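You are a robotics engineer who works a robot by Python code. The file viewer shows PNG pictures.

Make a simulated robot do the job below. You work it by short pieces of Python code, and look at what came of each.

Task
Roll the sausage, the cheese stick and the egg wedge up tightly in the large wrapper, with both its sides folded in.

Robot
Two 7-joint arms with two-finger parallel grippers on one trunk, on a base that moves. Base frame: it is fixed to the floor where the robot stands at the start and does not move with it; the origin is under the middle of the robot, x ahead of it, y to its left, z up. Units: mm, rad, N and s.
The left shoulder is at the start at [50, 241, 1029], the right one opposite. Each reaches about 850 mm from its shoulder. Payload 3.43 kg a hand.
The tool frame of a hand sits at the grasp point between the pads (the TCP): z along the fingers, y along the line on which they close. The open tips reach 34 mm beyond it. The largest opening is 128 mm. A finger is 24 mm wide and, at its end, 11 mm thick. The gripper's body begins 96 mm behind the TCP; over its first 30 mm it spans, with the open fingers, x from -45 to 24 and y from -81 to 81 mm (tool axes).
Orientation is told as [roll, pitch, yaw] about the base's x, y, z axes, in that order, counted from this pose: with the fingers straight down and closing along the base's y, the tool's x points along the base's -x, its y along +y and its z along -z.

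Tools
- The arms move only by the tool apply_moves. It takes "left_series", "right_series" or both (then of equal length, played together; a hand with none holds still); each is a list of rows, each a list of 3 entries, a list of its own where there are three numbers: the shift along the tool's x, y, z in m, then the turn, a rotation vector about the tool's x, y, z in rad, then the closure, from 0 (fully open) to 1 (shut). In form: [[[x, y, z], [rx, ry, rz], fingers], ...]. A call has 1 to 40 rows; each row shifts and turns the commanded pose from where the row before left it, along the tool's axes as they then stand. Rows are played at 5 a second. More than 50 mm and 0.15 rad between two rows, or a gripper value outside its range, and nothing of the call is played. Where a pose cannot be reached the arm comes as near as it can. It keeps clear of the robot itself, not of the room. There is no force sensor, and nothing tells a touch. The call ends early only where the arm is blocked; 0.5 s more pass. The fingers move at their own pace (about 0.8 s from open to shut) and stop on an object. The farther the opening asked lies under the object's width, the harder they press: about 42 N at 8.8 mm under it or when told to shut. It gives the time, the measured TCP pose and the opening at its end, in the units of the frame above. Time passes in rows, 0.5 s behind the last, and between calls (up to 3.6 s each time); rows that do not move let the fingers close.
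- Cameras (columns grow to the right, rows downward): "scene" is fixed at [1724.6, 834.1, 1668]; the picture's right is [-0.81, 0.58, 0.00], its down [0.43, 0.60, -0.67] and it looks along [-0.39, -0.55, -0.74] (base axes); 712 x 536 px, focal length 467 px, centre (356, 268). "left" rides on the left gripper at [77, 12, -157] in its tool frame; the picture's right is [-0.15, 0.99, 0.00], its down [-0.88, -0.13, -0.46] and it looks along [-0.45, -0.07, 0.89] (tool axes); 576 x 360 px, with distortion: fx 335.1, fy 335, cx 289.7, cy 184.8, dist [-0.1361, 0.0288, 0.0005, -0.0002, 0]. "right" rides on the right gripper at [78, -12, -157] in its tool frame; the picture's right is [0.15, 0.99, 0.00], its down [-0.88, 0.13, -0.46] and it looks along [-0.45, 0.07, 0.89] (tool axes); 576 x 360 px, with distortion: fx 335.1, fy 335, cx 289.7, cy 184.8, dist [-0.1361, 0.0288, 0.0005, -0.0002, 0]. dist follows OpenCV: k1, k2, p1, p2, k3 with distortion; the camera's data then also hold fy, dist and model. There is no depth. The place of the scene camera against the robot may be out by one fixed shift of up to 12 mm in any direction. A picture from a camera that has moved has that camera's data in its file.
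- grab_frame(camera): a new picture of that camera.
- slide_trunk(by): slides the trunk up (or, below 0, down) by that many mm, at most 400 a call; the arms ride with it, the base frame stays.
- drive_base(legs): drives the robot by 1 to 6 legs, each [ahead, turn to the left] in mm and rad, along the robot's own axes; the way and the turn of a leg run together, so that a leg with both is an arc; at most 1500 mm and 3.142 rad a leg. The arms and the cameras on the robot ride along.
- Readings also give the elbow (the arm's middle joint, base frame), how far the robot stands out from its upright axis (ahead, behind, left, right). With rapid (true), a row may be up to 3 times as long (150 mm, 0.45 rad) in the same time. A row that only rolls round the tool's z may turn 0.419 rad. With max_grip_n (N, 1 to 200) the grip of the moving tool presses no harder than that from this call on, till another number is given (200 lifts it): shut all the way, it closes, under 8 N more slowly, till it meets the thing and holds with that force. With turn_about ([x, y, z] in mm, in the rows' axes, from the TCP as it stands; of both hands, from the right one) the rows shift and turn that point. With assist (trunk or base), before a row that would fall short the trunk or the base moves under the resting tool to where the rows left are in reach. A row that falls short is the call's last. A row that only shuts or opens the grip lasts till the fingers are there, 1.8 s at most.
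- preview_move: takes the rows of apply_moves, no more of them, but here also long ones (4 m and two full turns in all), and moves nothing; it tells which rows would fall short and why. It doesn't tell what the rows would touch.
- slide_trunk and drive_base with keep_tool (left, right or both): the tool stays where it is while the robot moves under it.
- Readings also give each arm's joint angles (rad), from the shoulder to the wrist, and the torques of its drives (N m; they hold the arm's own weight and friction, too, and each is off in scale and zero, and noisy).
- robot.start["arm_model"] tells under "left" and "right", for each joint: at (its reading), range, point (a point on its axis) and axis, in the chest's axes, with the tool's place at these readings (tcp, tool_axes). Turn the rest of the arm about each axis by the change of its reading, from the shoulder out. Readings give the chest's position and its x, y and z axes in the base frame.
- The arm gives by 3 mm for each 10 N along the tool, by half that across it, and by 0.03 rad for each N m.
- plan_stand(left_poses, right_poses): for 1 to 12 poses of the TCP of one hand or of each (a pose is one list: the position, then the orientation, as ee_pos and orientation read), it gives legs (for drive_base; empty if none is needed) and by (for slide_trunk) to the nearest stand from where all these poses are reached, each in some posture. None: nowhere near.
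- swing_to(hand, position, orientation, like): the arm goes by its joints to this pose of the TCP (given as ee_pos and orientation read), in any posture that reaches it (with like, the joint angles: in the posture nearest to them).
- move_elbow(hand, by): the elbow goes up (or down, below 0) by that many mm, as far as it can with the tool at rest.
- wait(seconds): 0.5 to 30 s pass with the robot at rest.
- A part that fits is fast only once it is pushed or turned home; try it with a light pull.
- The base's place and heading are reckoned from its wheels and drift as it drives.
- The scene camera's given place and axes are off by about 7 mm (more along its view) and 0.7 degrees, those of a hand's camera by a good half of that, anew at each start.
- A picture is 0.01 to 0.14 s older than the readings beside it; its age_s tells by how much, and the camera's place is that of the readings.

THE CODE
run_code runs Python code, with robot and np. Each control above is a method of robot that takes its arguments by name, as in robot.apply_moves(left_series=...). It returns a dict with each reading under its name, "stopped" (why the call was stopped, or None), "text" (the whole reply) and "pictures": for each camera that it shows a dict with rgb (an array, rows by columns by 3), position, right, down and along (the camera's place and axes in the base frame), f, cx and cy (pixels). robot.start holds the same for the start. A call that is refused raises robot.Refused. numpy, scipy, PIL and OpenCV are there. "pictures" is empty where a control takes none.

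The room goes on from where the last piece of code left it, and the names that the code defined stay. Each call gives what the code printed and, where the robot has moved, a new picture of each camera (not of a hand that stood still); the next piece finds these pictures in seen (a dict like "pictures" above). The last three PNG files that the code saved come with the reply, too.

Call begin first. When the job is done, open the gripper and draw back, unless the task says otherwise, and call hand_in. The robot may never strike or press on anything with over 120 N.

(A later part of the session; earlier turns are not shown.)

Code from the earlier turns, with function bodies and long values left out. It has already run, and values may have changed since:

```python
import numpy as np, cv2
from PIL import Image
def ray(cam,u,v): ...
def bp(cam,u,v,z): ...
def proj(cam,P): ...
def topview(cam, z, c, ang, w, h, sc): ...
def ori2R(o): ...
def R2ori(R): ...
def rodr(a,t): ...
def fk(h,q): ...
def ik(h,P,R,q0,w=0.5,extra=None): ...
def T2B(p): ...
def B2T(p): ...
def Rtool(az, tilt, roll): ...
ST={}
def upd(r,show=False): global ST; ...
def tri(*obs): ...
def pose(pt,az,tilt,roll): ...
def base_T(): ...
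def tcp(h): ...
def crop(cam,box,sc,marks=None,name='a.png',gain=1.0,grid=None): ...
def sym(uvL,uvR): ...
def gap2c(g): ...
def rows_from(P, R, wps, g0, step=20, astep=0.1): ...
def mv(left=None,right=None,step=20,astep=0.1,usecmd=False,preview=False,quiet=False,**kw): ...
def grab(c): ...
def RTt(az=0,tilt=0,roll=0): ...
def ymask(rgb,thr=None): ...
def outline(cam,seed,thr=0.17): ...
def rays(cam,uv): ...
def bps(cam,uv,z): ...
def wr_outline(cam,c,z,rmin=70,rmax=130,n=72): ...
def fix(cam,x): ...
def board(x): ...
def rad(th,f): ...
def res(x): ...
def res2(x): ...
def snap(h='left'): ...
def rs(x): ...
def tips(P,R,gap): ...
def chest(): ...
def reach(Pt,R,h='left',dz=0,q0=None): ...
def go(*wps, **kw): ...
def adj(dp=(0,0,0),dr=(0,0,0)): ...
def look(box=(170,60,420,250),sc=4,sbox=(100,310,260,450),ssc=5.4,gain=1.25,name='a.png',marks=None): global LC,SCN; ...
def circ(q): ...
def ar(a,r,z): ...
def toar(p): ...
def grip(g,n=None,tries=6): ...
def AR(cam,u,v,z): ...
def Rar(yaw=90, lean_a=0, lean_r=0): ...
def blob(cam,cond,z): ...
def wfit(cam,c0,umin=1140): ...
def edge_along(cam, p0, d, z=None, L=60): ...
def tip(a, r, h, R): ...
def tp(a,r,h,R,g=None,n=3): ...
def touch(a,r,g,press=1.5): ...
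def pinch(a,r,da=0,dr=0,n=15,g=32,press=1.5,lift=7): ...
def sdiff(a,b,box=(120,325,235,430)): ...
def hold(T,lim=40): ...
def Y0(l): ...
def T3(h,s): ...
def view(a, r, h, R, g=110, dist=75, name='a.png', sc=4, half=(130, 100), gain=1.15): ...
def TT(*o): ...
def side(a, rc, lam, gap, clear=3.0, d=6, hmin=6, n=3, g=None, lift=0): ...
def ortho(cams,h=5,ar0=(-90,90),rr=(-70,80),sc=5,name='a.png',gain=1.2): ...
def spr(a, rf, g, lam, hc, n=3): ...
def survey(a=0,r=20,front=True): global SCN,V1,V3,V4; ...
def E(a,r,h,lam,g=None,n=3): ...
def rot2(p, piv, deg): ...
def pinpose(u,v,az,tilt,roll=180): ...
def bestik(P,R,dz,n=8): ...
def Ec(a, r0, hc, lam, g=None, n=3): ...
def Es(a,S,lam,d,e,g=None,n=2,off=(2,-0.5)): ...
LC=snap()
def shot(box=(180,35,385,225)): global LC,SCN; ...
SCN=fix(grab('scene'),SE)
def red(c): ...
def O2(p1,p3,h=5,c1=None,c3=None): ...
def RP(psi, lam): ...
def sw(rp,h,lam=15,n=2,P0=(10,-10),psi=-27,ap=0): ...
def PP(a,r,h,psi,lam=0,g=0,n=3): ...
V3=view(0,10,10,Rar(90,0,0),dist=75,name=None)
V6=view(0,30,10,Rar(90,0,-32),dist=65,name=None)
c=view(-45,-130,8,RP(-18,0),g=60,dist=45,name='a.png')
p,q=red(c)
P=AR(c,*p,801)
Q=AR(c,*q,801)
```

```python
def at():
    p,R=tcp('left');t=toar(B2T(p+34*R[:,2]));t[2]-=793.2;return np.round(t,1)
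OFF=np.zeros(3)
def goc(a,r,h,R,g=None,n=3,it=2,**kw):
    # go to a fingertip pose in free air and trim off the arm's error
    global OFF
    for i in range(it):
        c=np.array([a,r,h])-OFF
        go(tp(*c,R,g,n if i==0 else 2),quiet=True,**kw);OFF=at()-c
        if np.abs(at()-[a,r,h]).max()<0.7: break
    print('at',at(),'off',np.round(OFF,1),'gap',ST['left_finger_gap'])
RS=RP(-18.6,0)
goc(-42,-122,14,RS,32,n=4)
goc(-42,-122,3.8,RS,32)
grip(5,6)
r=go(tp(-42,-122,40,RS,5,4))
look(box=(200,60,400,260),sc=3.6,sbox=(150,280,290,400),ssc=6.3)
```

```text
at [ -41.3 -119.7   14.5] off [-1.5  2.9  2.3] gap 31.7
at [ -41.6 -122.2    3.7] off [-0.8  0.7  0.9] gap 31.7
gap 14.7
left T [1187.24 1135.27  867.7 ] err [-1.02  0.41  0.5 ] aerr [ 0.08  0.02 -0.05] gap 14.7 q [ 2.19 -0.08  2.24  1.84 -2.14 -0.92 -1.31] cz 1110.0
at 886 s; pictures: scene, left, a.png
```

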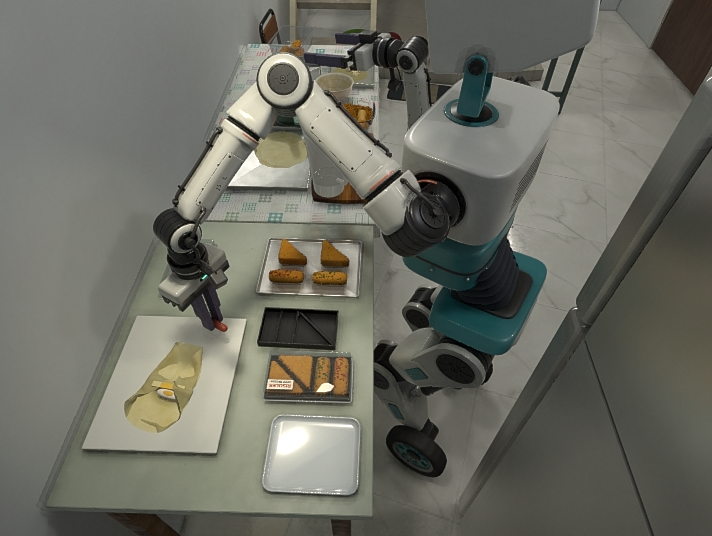

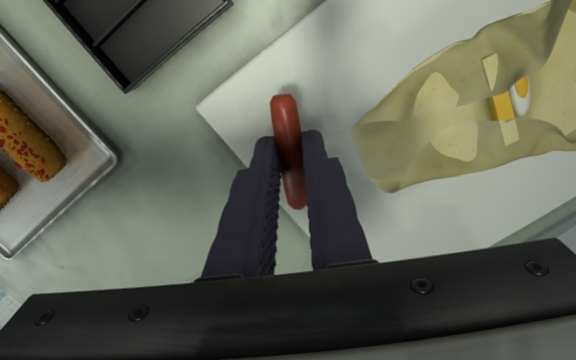

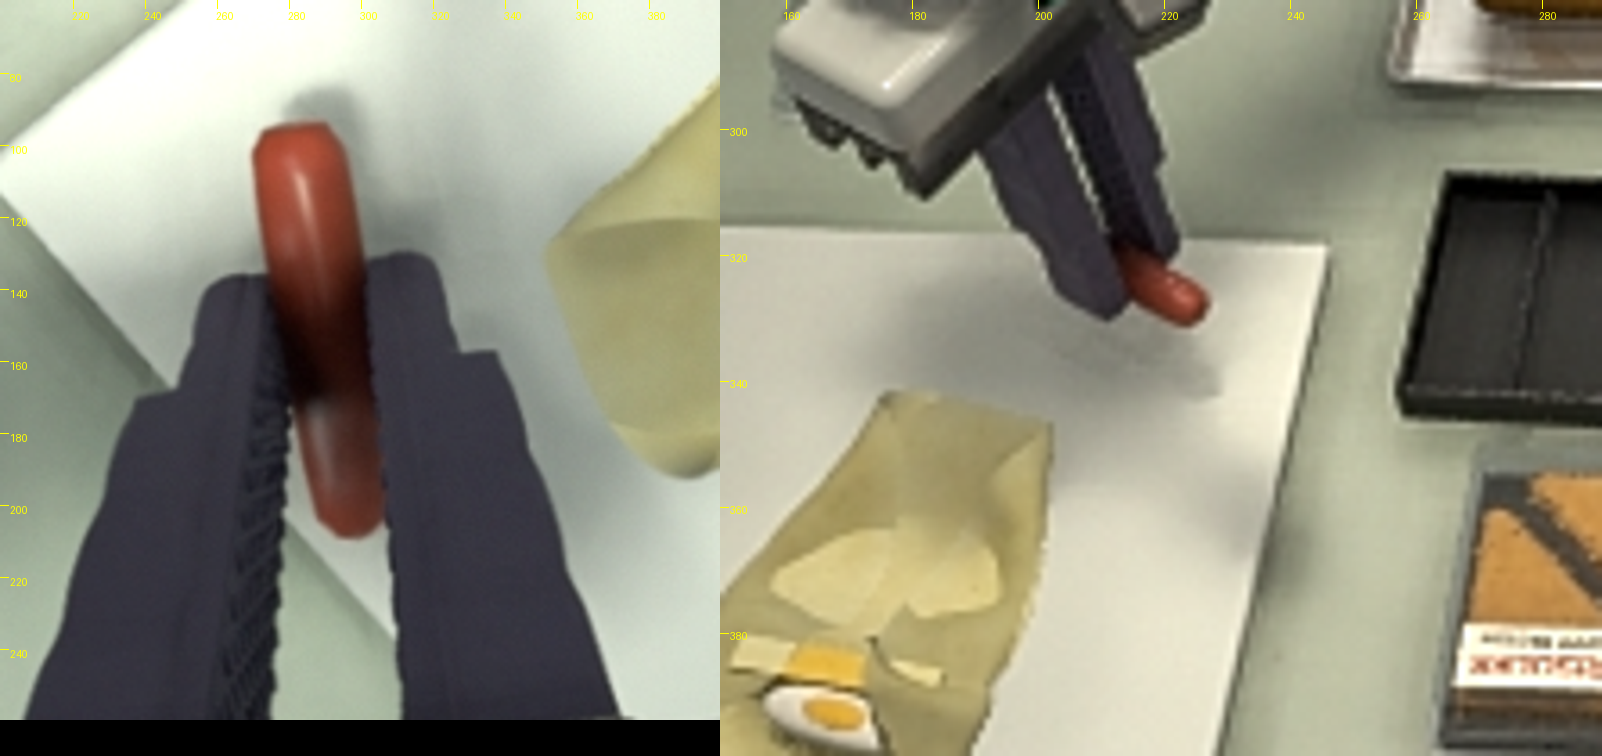

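```python
r=go(tp(-40,-110,70,RS,5,2),tp(0,68,70,Y0(0),5,8),quiet=True)
goc(0,68,15.5,Y0(0),5,n=5)
look(box=(190,60,400,260),sc=3.6,sbox=(110,340,230,440),ssc=7.3,name='b.png')
goc(0,50,15.5,Y0(0),5,n=6)
goc(0,44,18.5,Y0(0),5,n=3)
look(box=(190,60,400,260),sc=3.6,sbox=(110,340,230,440),ssc=7.3)
```

```text
at [ 0.6 67.8 15.4] off [-0.2  0.5  0.8] gap 14.7
at [-0.6 50.4 15. ] off [-0.8  0.9  0.3] gap 14.7
at [-0.6 44.5 18.8] off [-1.4  1.4  0.6] gap 14.7
at 893 s; pictures: scene, left, b.png, a.png
```

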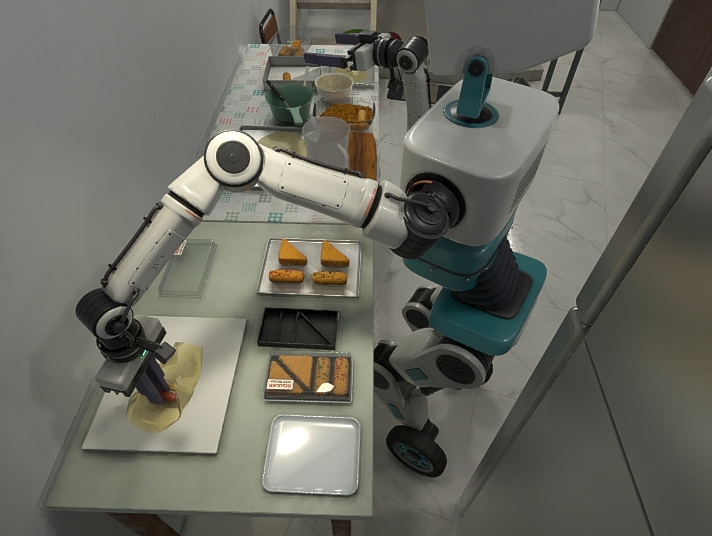

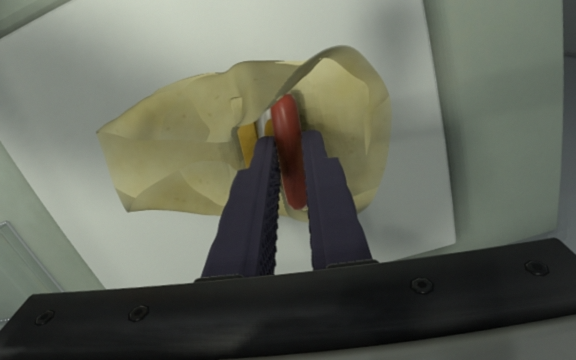

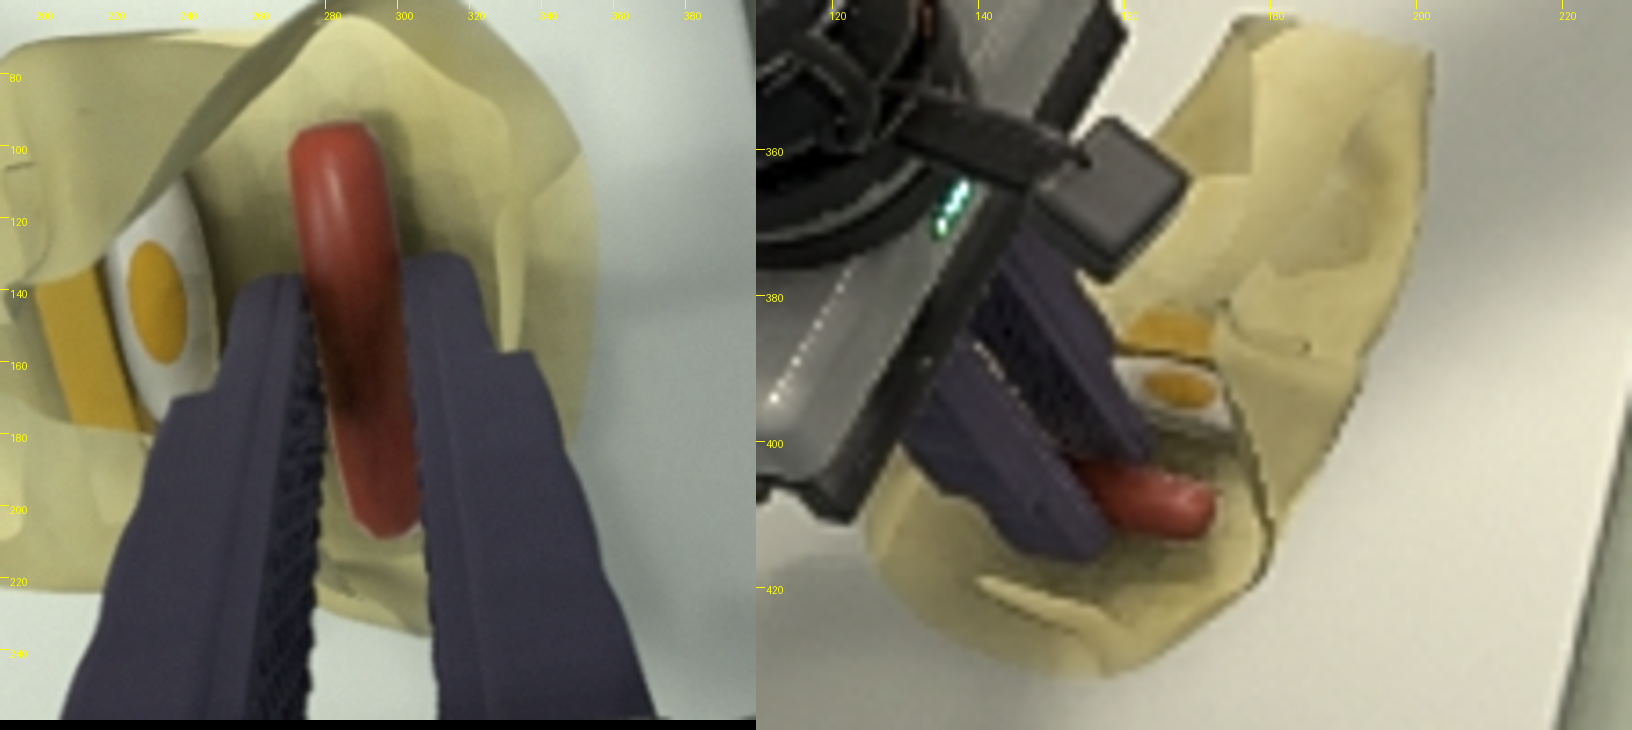

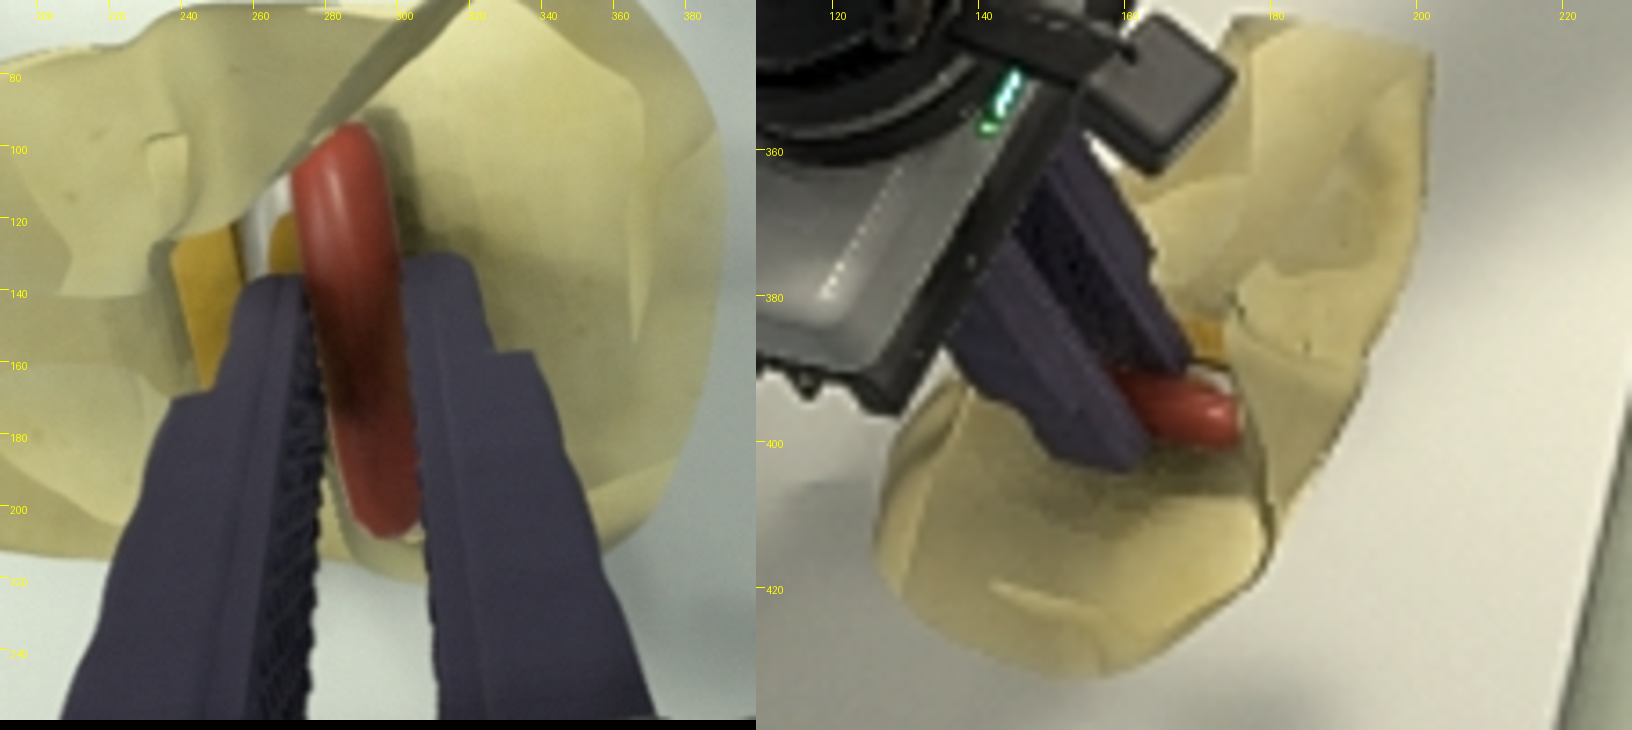

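```python
a=crop(LC,(240,150,340,240),9,name=None,gain=1.5,grid=10);b=crop(SCN,(120,365,190,428),13,name=None,gain=1.4,grid=10)
I=Image.new('RGB',(a.width+b.width,max(a.height,b.height)));I.paste(a,(0,0));I.paste(b,(a.width,0));I.save('a.png')
```

```text
at 893 s; pictures: a.png
```

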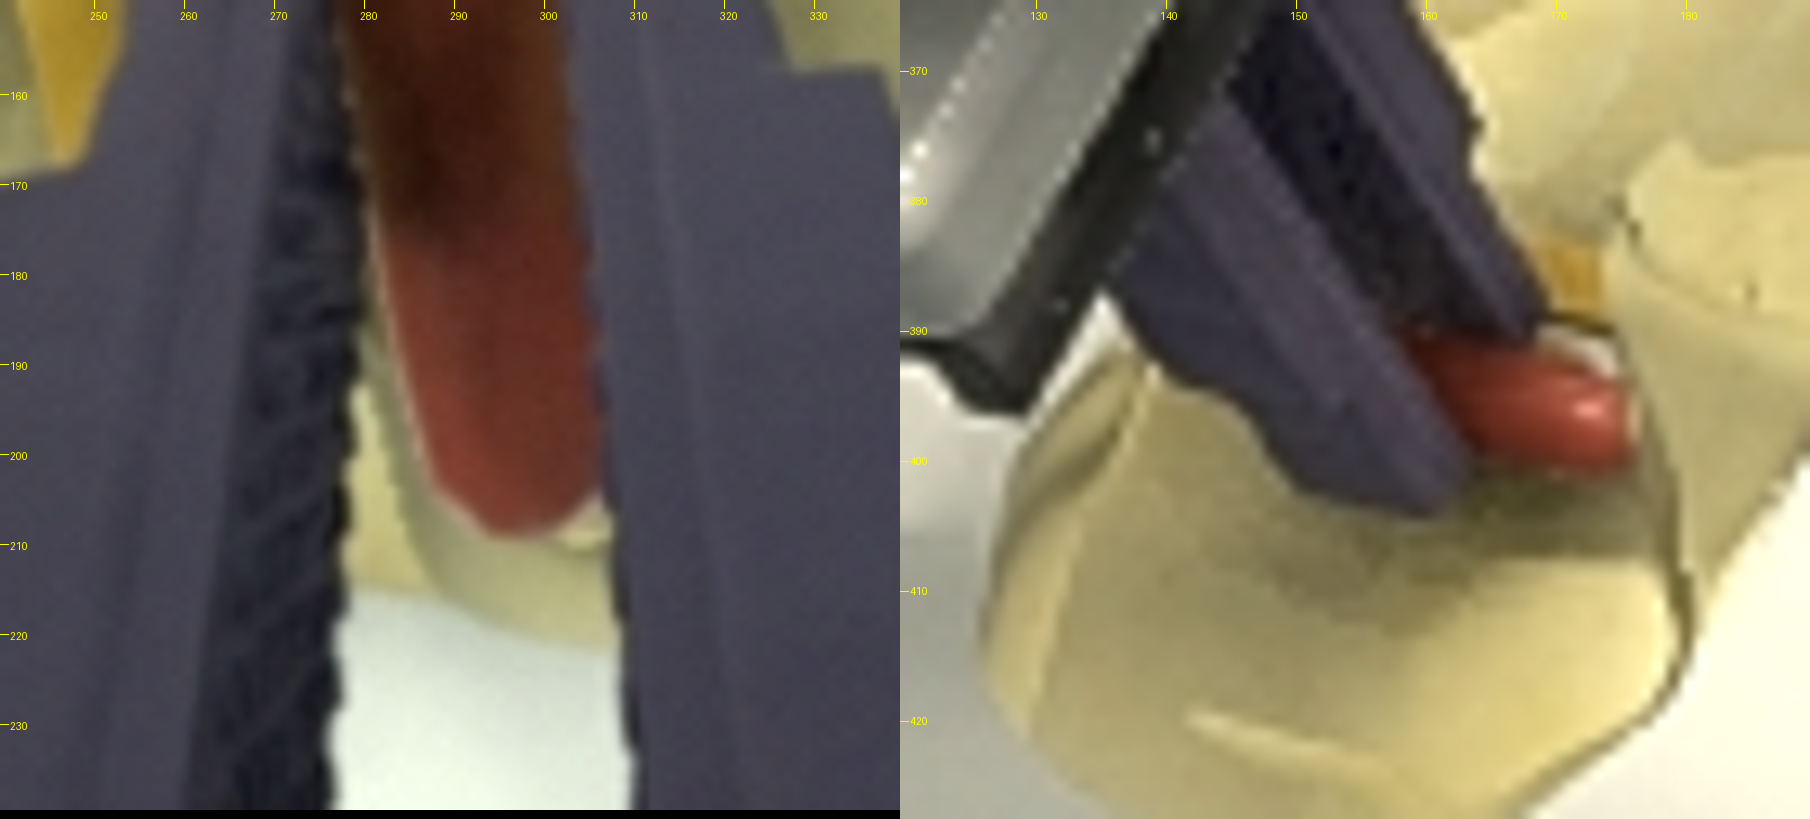

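```python
goc(0,29.5,18.5,Y0(0),5,n=6)
look(box=(190,60,400,260),sc=3.6,sbox=(110,340,230,440),ssc=7.3)
```

```text
at [-0.9 30.1 17.3] off [-2.3  0.2  0.4] gap 14.7
at 895 s; pictures: scene, left, a.png
```

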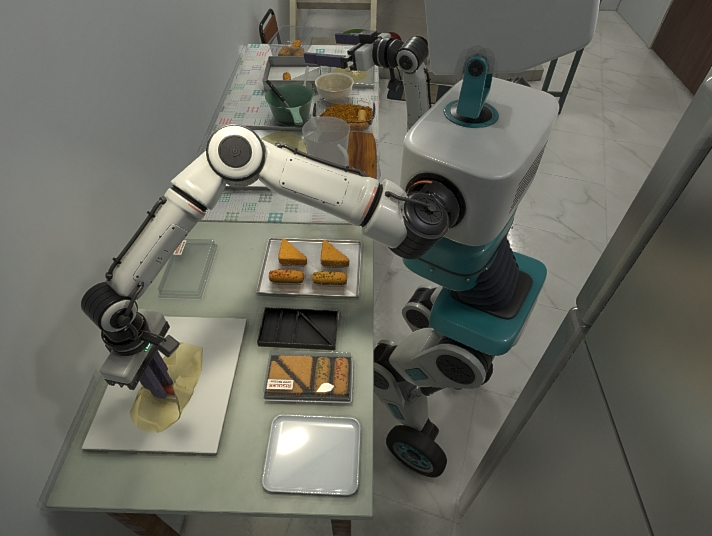

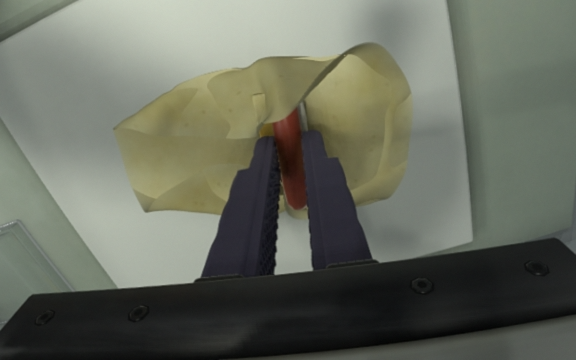

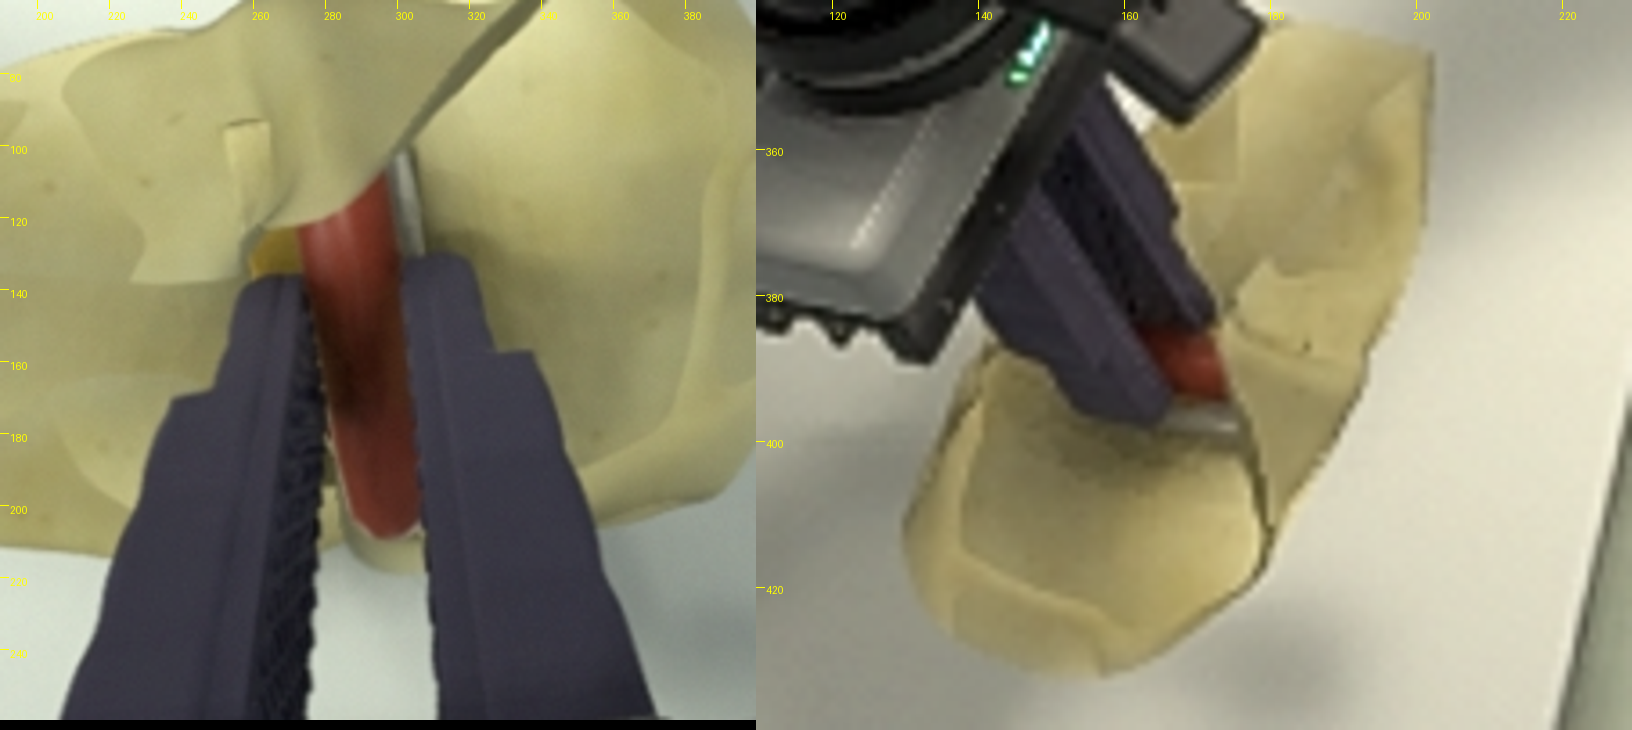

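```python
goc(0,26,17.5,Y0(0),5,n=3,it=1)
goc(0,29,17.0,Y0(0),5,n=3,it=1)
goc(0,28.8,15.0,Y0(0),5,n=3)
look(box=(190,60,400,260),sc=3.6,sbox=(110,340,230,440),ssc=7.3,name='c.png')
grip(21,6)
c=np.array([0,28.8,15.0])-OFF
r=go(tp(c[0],c[1],24,Y0(0),21,4),tp(c[0],c[1],60,Y0(0),21,4),quiet=True)
r=go(tp(0,20,95,Rar(90,0,0),110,3),quiet=True,astep=0.14,max_grip_n=200)
V3=view(0,10,10,Rar(90,0,0),dist=75,name=None)
V6=view(0,30,10,Rar(90,0,-32),dist=65,name=None)
ortho([V3,V6],rr=(-20,110),ar0=(-75,75),sc=6.3,h=20)
r=go(E(0,10,100,0,60,4),quiet=True)
```

```text
at [-0.  26.8 18.2] off [-2.3  1.   1.1] gap 14.7
at [ 1.1 28.9 17.8] off [-1.2  0.9  1.9] gap 14.7
at [-1.3 29.  14. ] off [-1.4  1.7  2.3] gap 14.6
gap 21.5
at 908 s; pictures: scene, left, c.png, a.png
```

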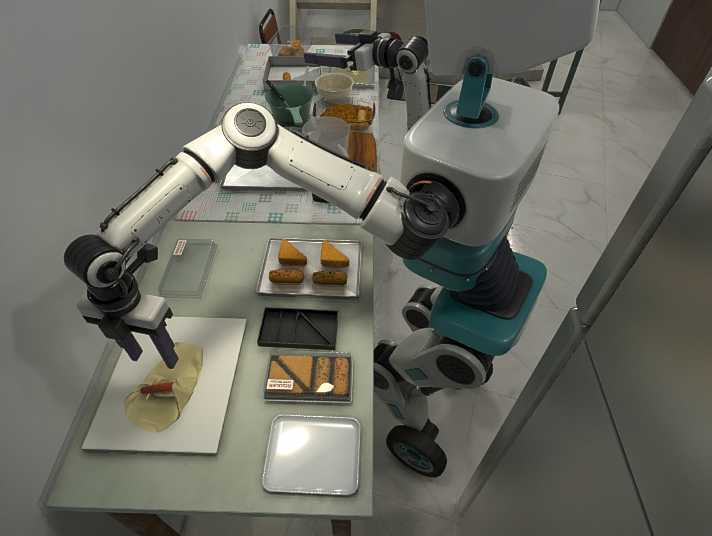

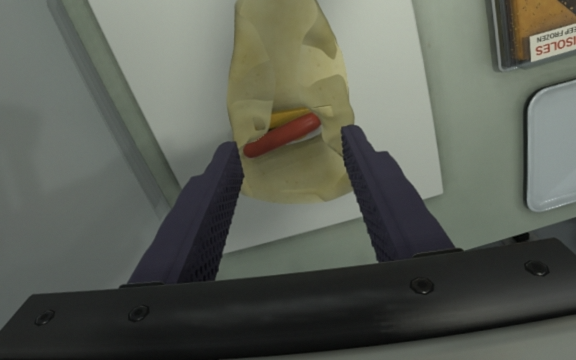

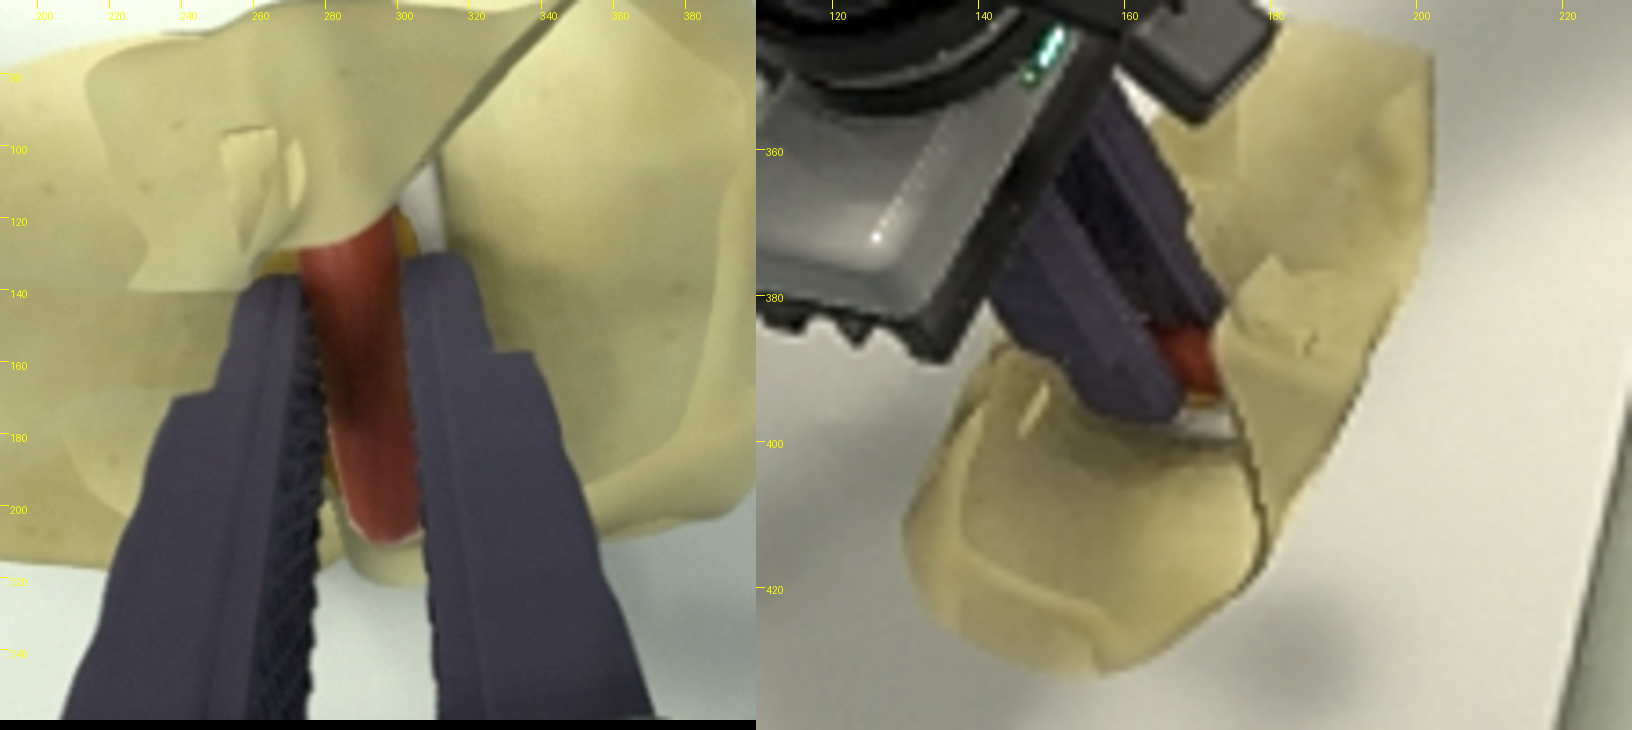

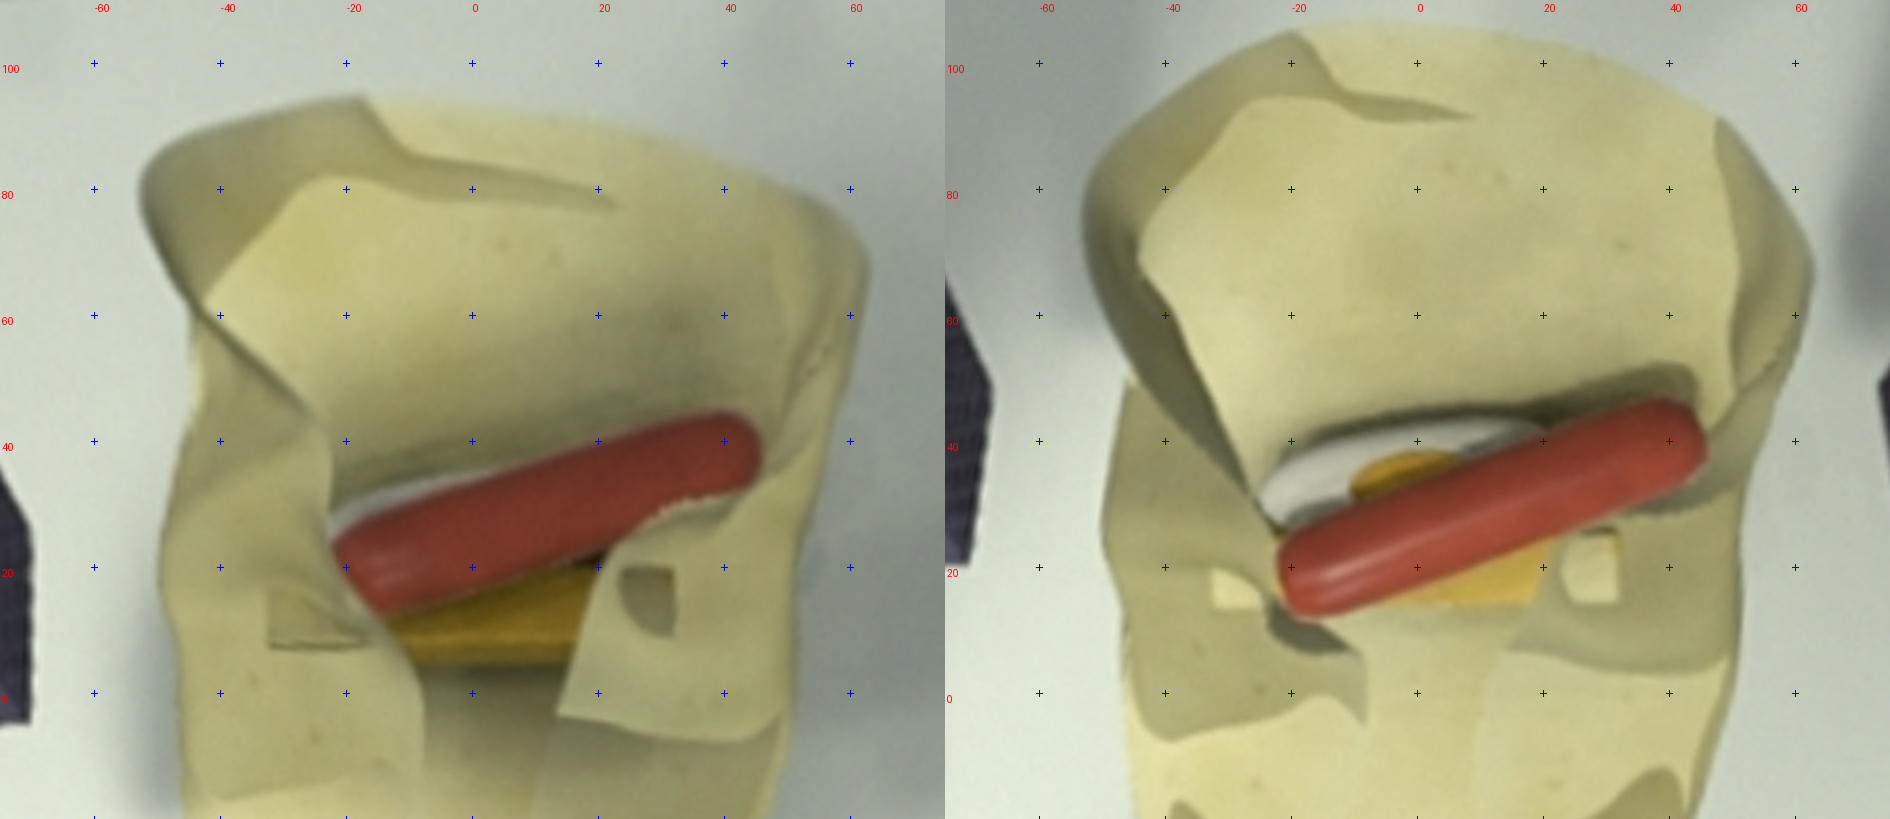

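```python
RS=RP(19,0)
r=go(tp(8,28.3,90,RS,28,3),quiet=True,astep=0.14)
goc(8,28.3,32,RS,28,n=4,it=1)
goc(8,28.3,16,RS,26,n=4)
grip(5,6)
look(box=(190,60,400,260),sc=3.6,sbox=(110,340,230,440),ssc=7.3,name='b.png')
r=go(tp(10,36,22,RS,5,3),tp(10,42,60,RS,5,4),quiet=True)
look(box=(190,60,400,260),sc=3.6,sbox=(110,340,230,440),ssc=7.3)
```

```text
at [ 7.  28.3 30.1] off [-2.4  1.7  0.4] gap 28.5
at [ 7.2 28.5 17.2] off [-2.   1.2  2.4] gap 26.2
gap 14.5
at 917 s; pictures: scene, left, b.png, a.png
```

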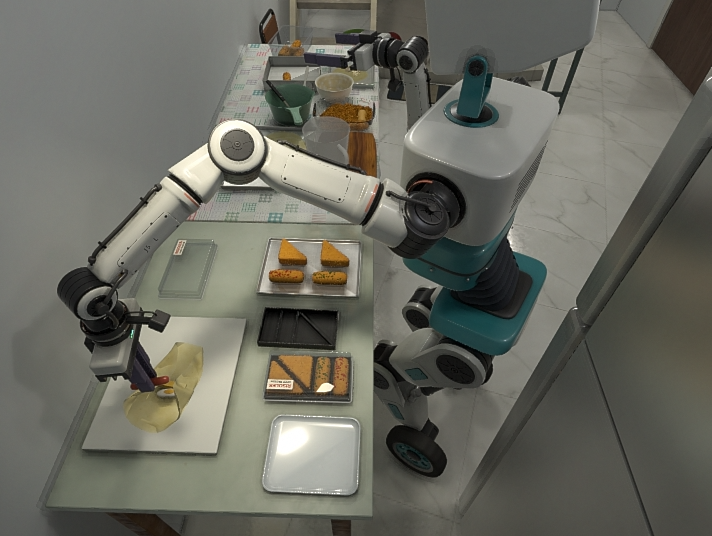

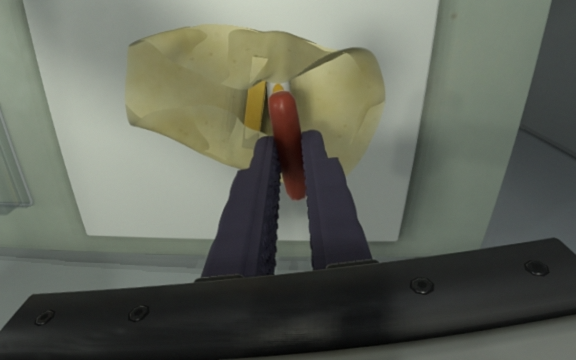

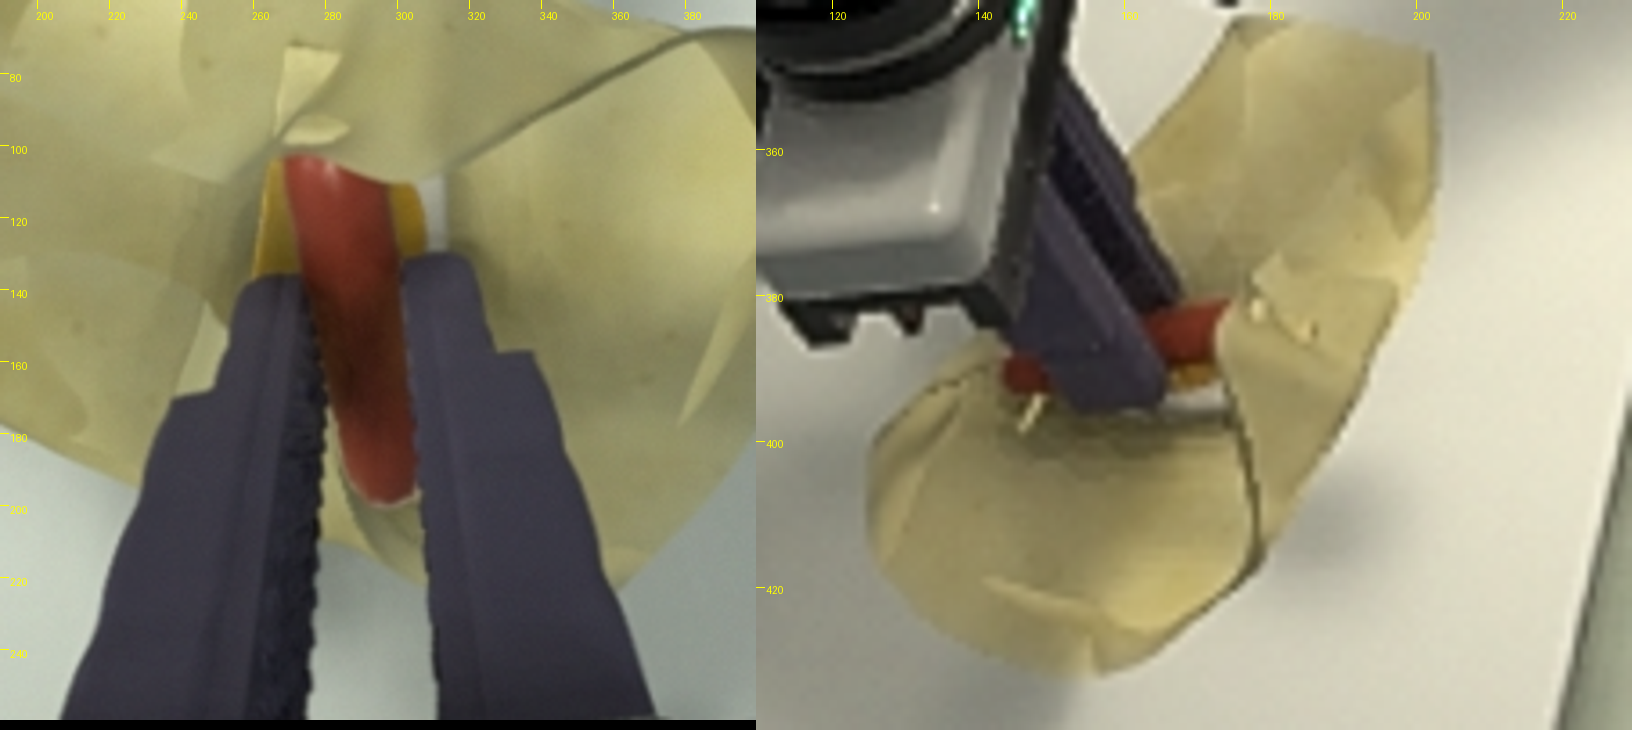

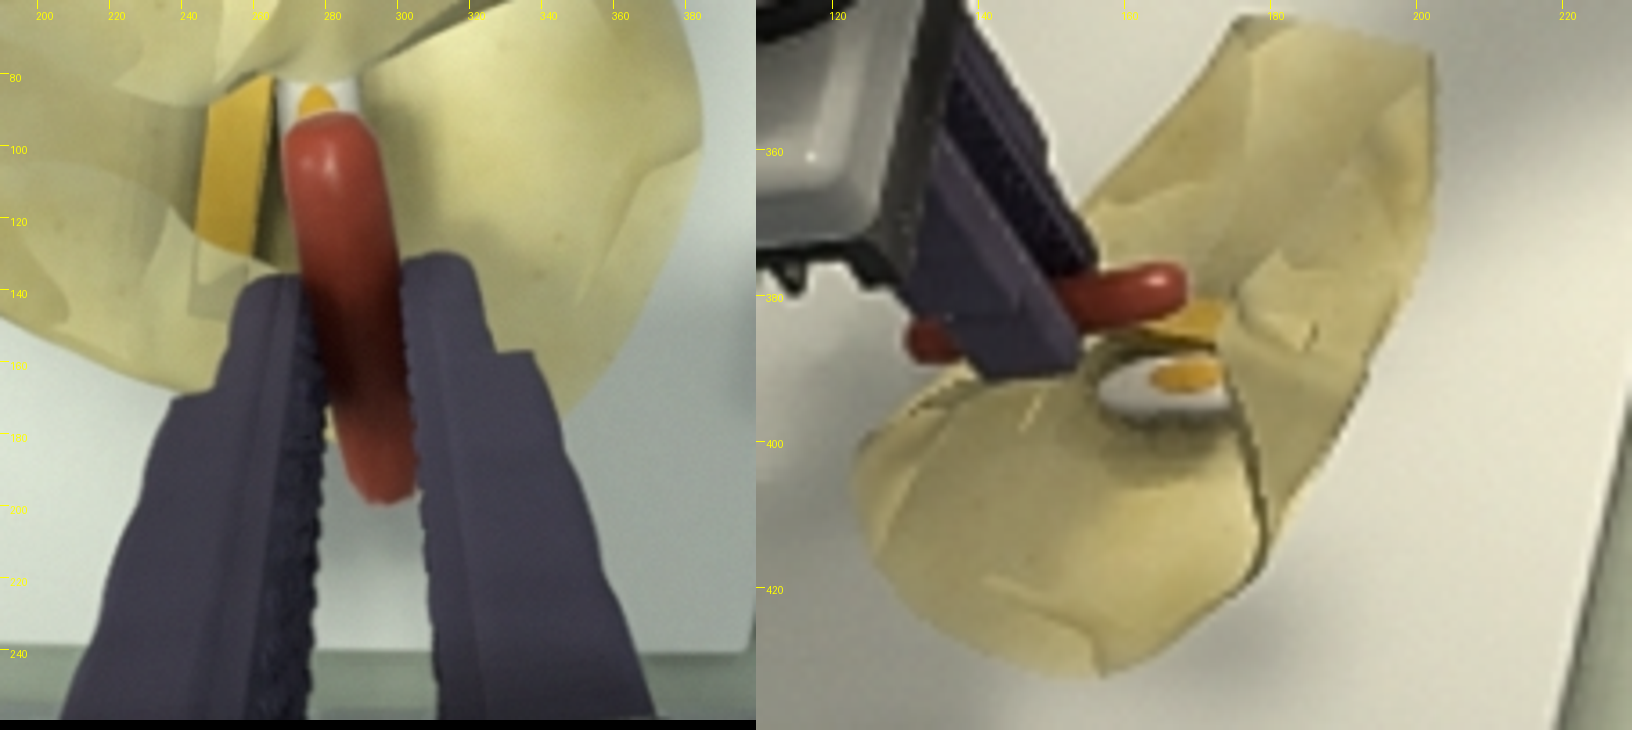

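```python
RS=RP(-18,0)
r=go(tp(-10,20,75,RP(10,0),5,2),tp(-45,-118,60,RS,5,8),quiet=True)
goc(-45,-118,14,RS,5,n=4,it=1)
goc(-45,-118,4.7,RS,5,n=4)
grip(24,6)
r=go(tp(-45,-118,40,RS,26,4),tp(0,0,95,Rar(90,0,0),110,3),quiet=True,astep=0.14,max_grip_n=200)
V3=view(0,10,10,Rar(90,0,0),dist=75,name=None)
V6=view(0,30,10,Rar(90,0,-32),dist=65,name=None)
ortho([V3,V6],rr=(-40,110),ar0=(-75,75),sc=6,h=12)
r=go(E(0,10,100,0,60,4),quiet=True)
```

```text
at [ -43.6 -117.    12.8] off [-0.6  2.2  1.2] gap 14.5
at [ -45.3 -118.7    4.2] off [-2.5  0.4  2.2] gap 14.6
gap 24.6
at 931 s; pictures: scene, left, a.png
```

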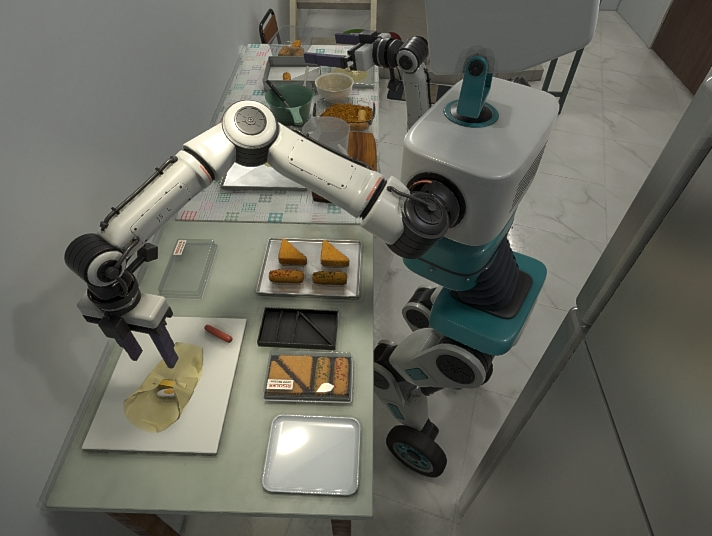

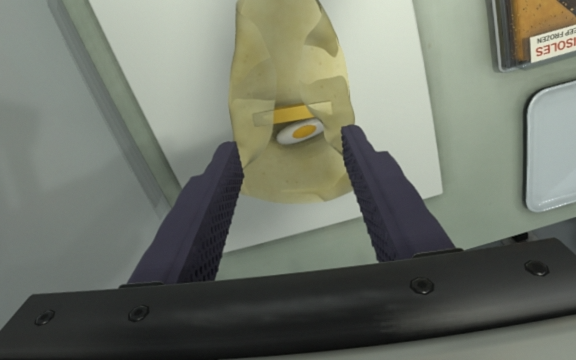

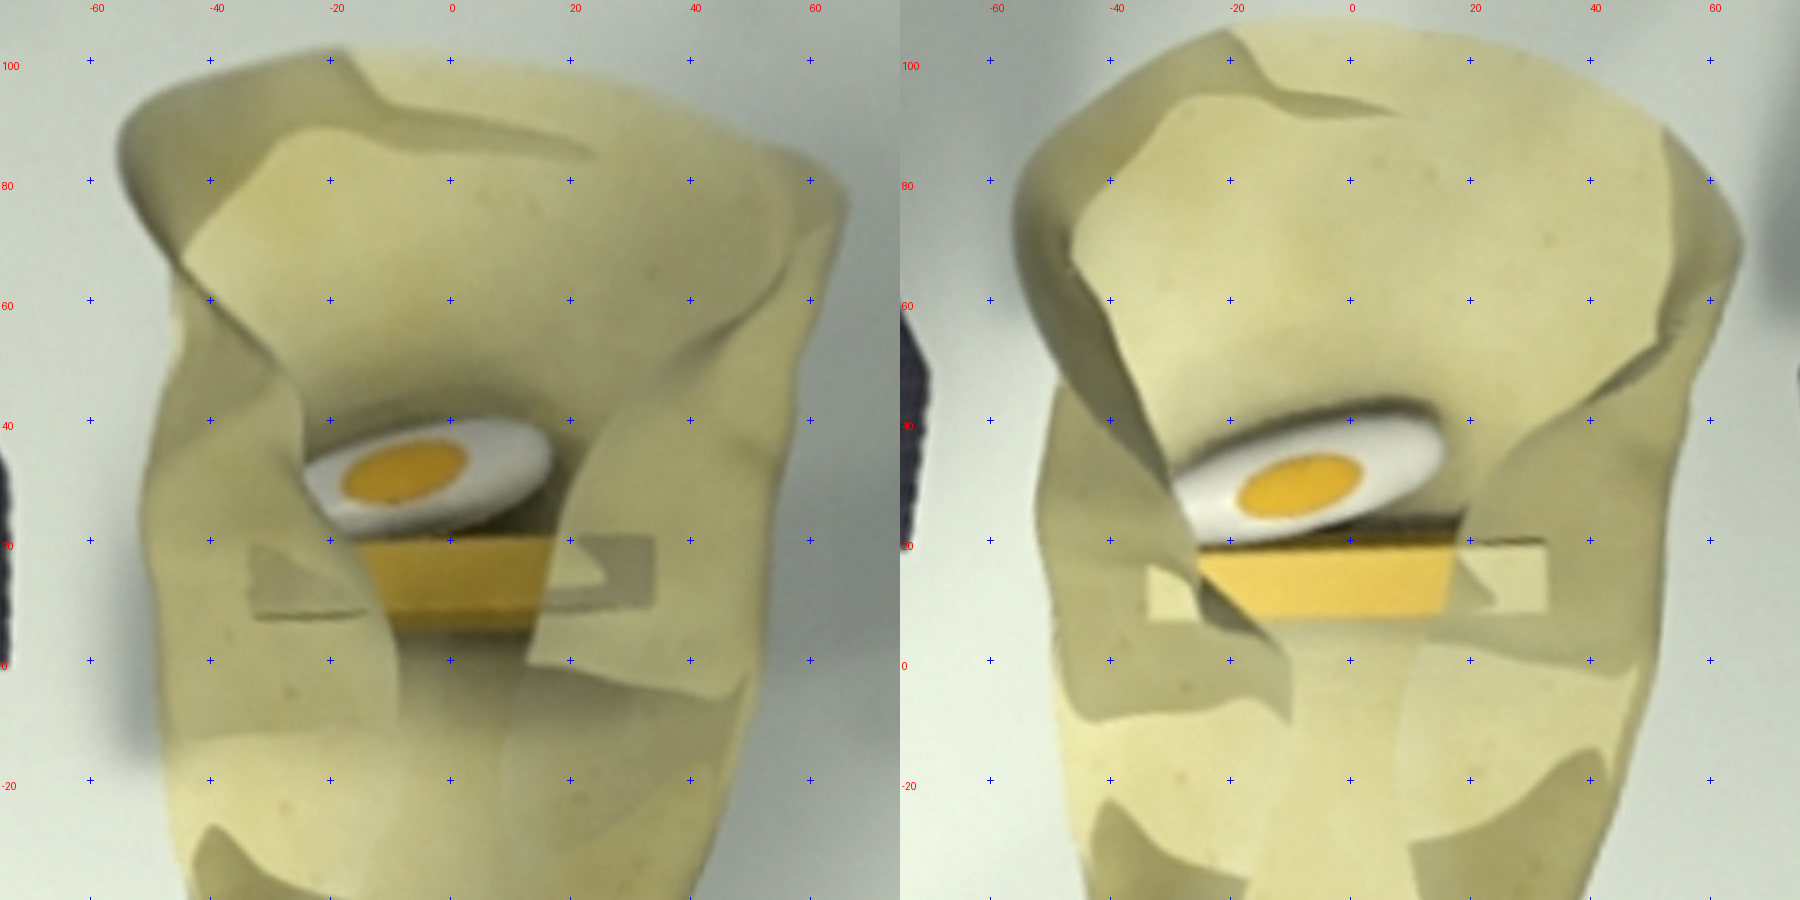

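```python
def gEc(a,r0,hc,lam,g,n=3,it=2):
    s,c=np.sin(np.radians(lam)),np.cos(np.radians(lam))
    goc(a,r0+np.sign(lam)*12*c,hc+12*abs(s),Rar(90,0,lam),g,n,it)
gEc(-38,26.5,22,-30,90,n=5)
gEc(-38,26.5,8.5,-30,90,n=4)
look(box=(160,60,400,260),sc=3.6,sbox=(110,340,230,440),ssc=7.3,name='b.png')
gEc(-38,36,7,-30,90,n=3,it=1)
gEc(-42,56,5,-30,90,n=6,it=1)
gEc(-42,52,45,-30,90,n=3,it=1)
V6=view(0,30,10,Rar(90,0,-25),dist=65,name=None)
ortho([V6],rr=(-40,110),ar0=(-75,75),sc=6,h=8)
```

```text
at [-38.1  15.5  27.9] off [-1.8  2.3  1.3] gap 89.3
at [-38.6  16.6  15.1] off [-3.2  3.9  2.9] gap 89.3
at [-36.   23.6  11.8] off [-1.2  1.9  1.7] gap 89.3
at [-42.8  46.   11.2] off [-2.   2.3  1.9] gap 89.3
at [-41.7  43.   51.5] off [-1.7  3.6  2.4] gap 89.3
at 939 s; pictures: scene, left, b.png, a.png
```

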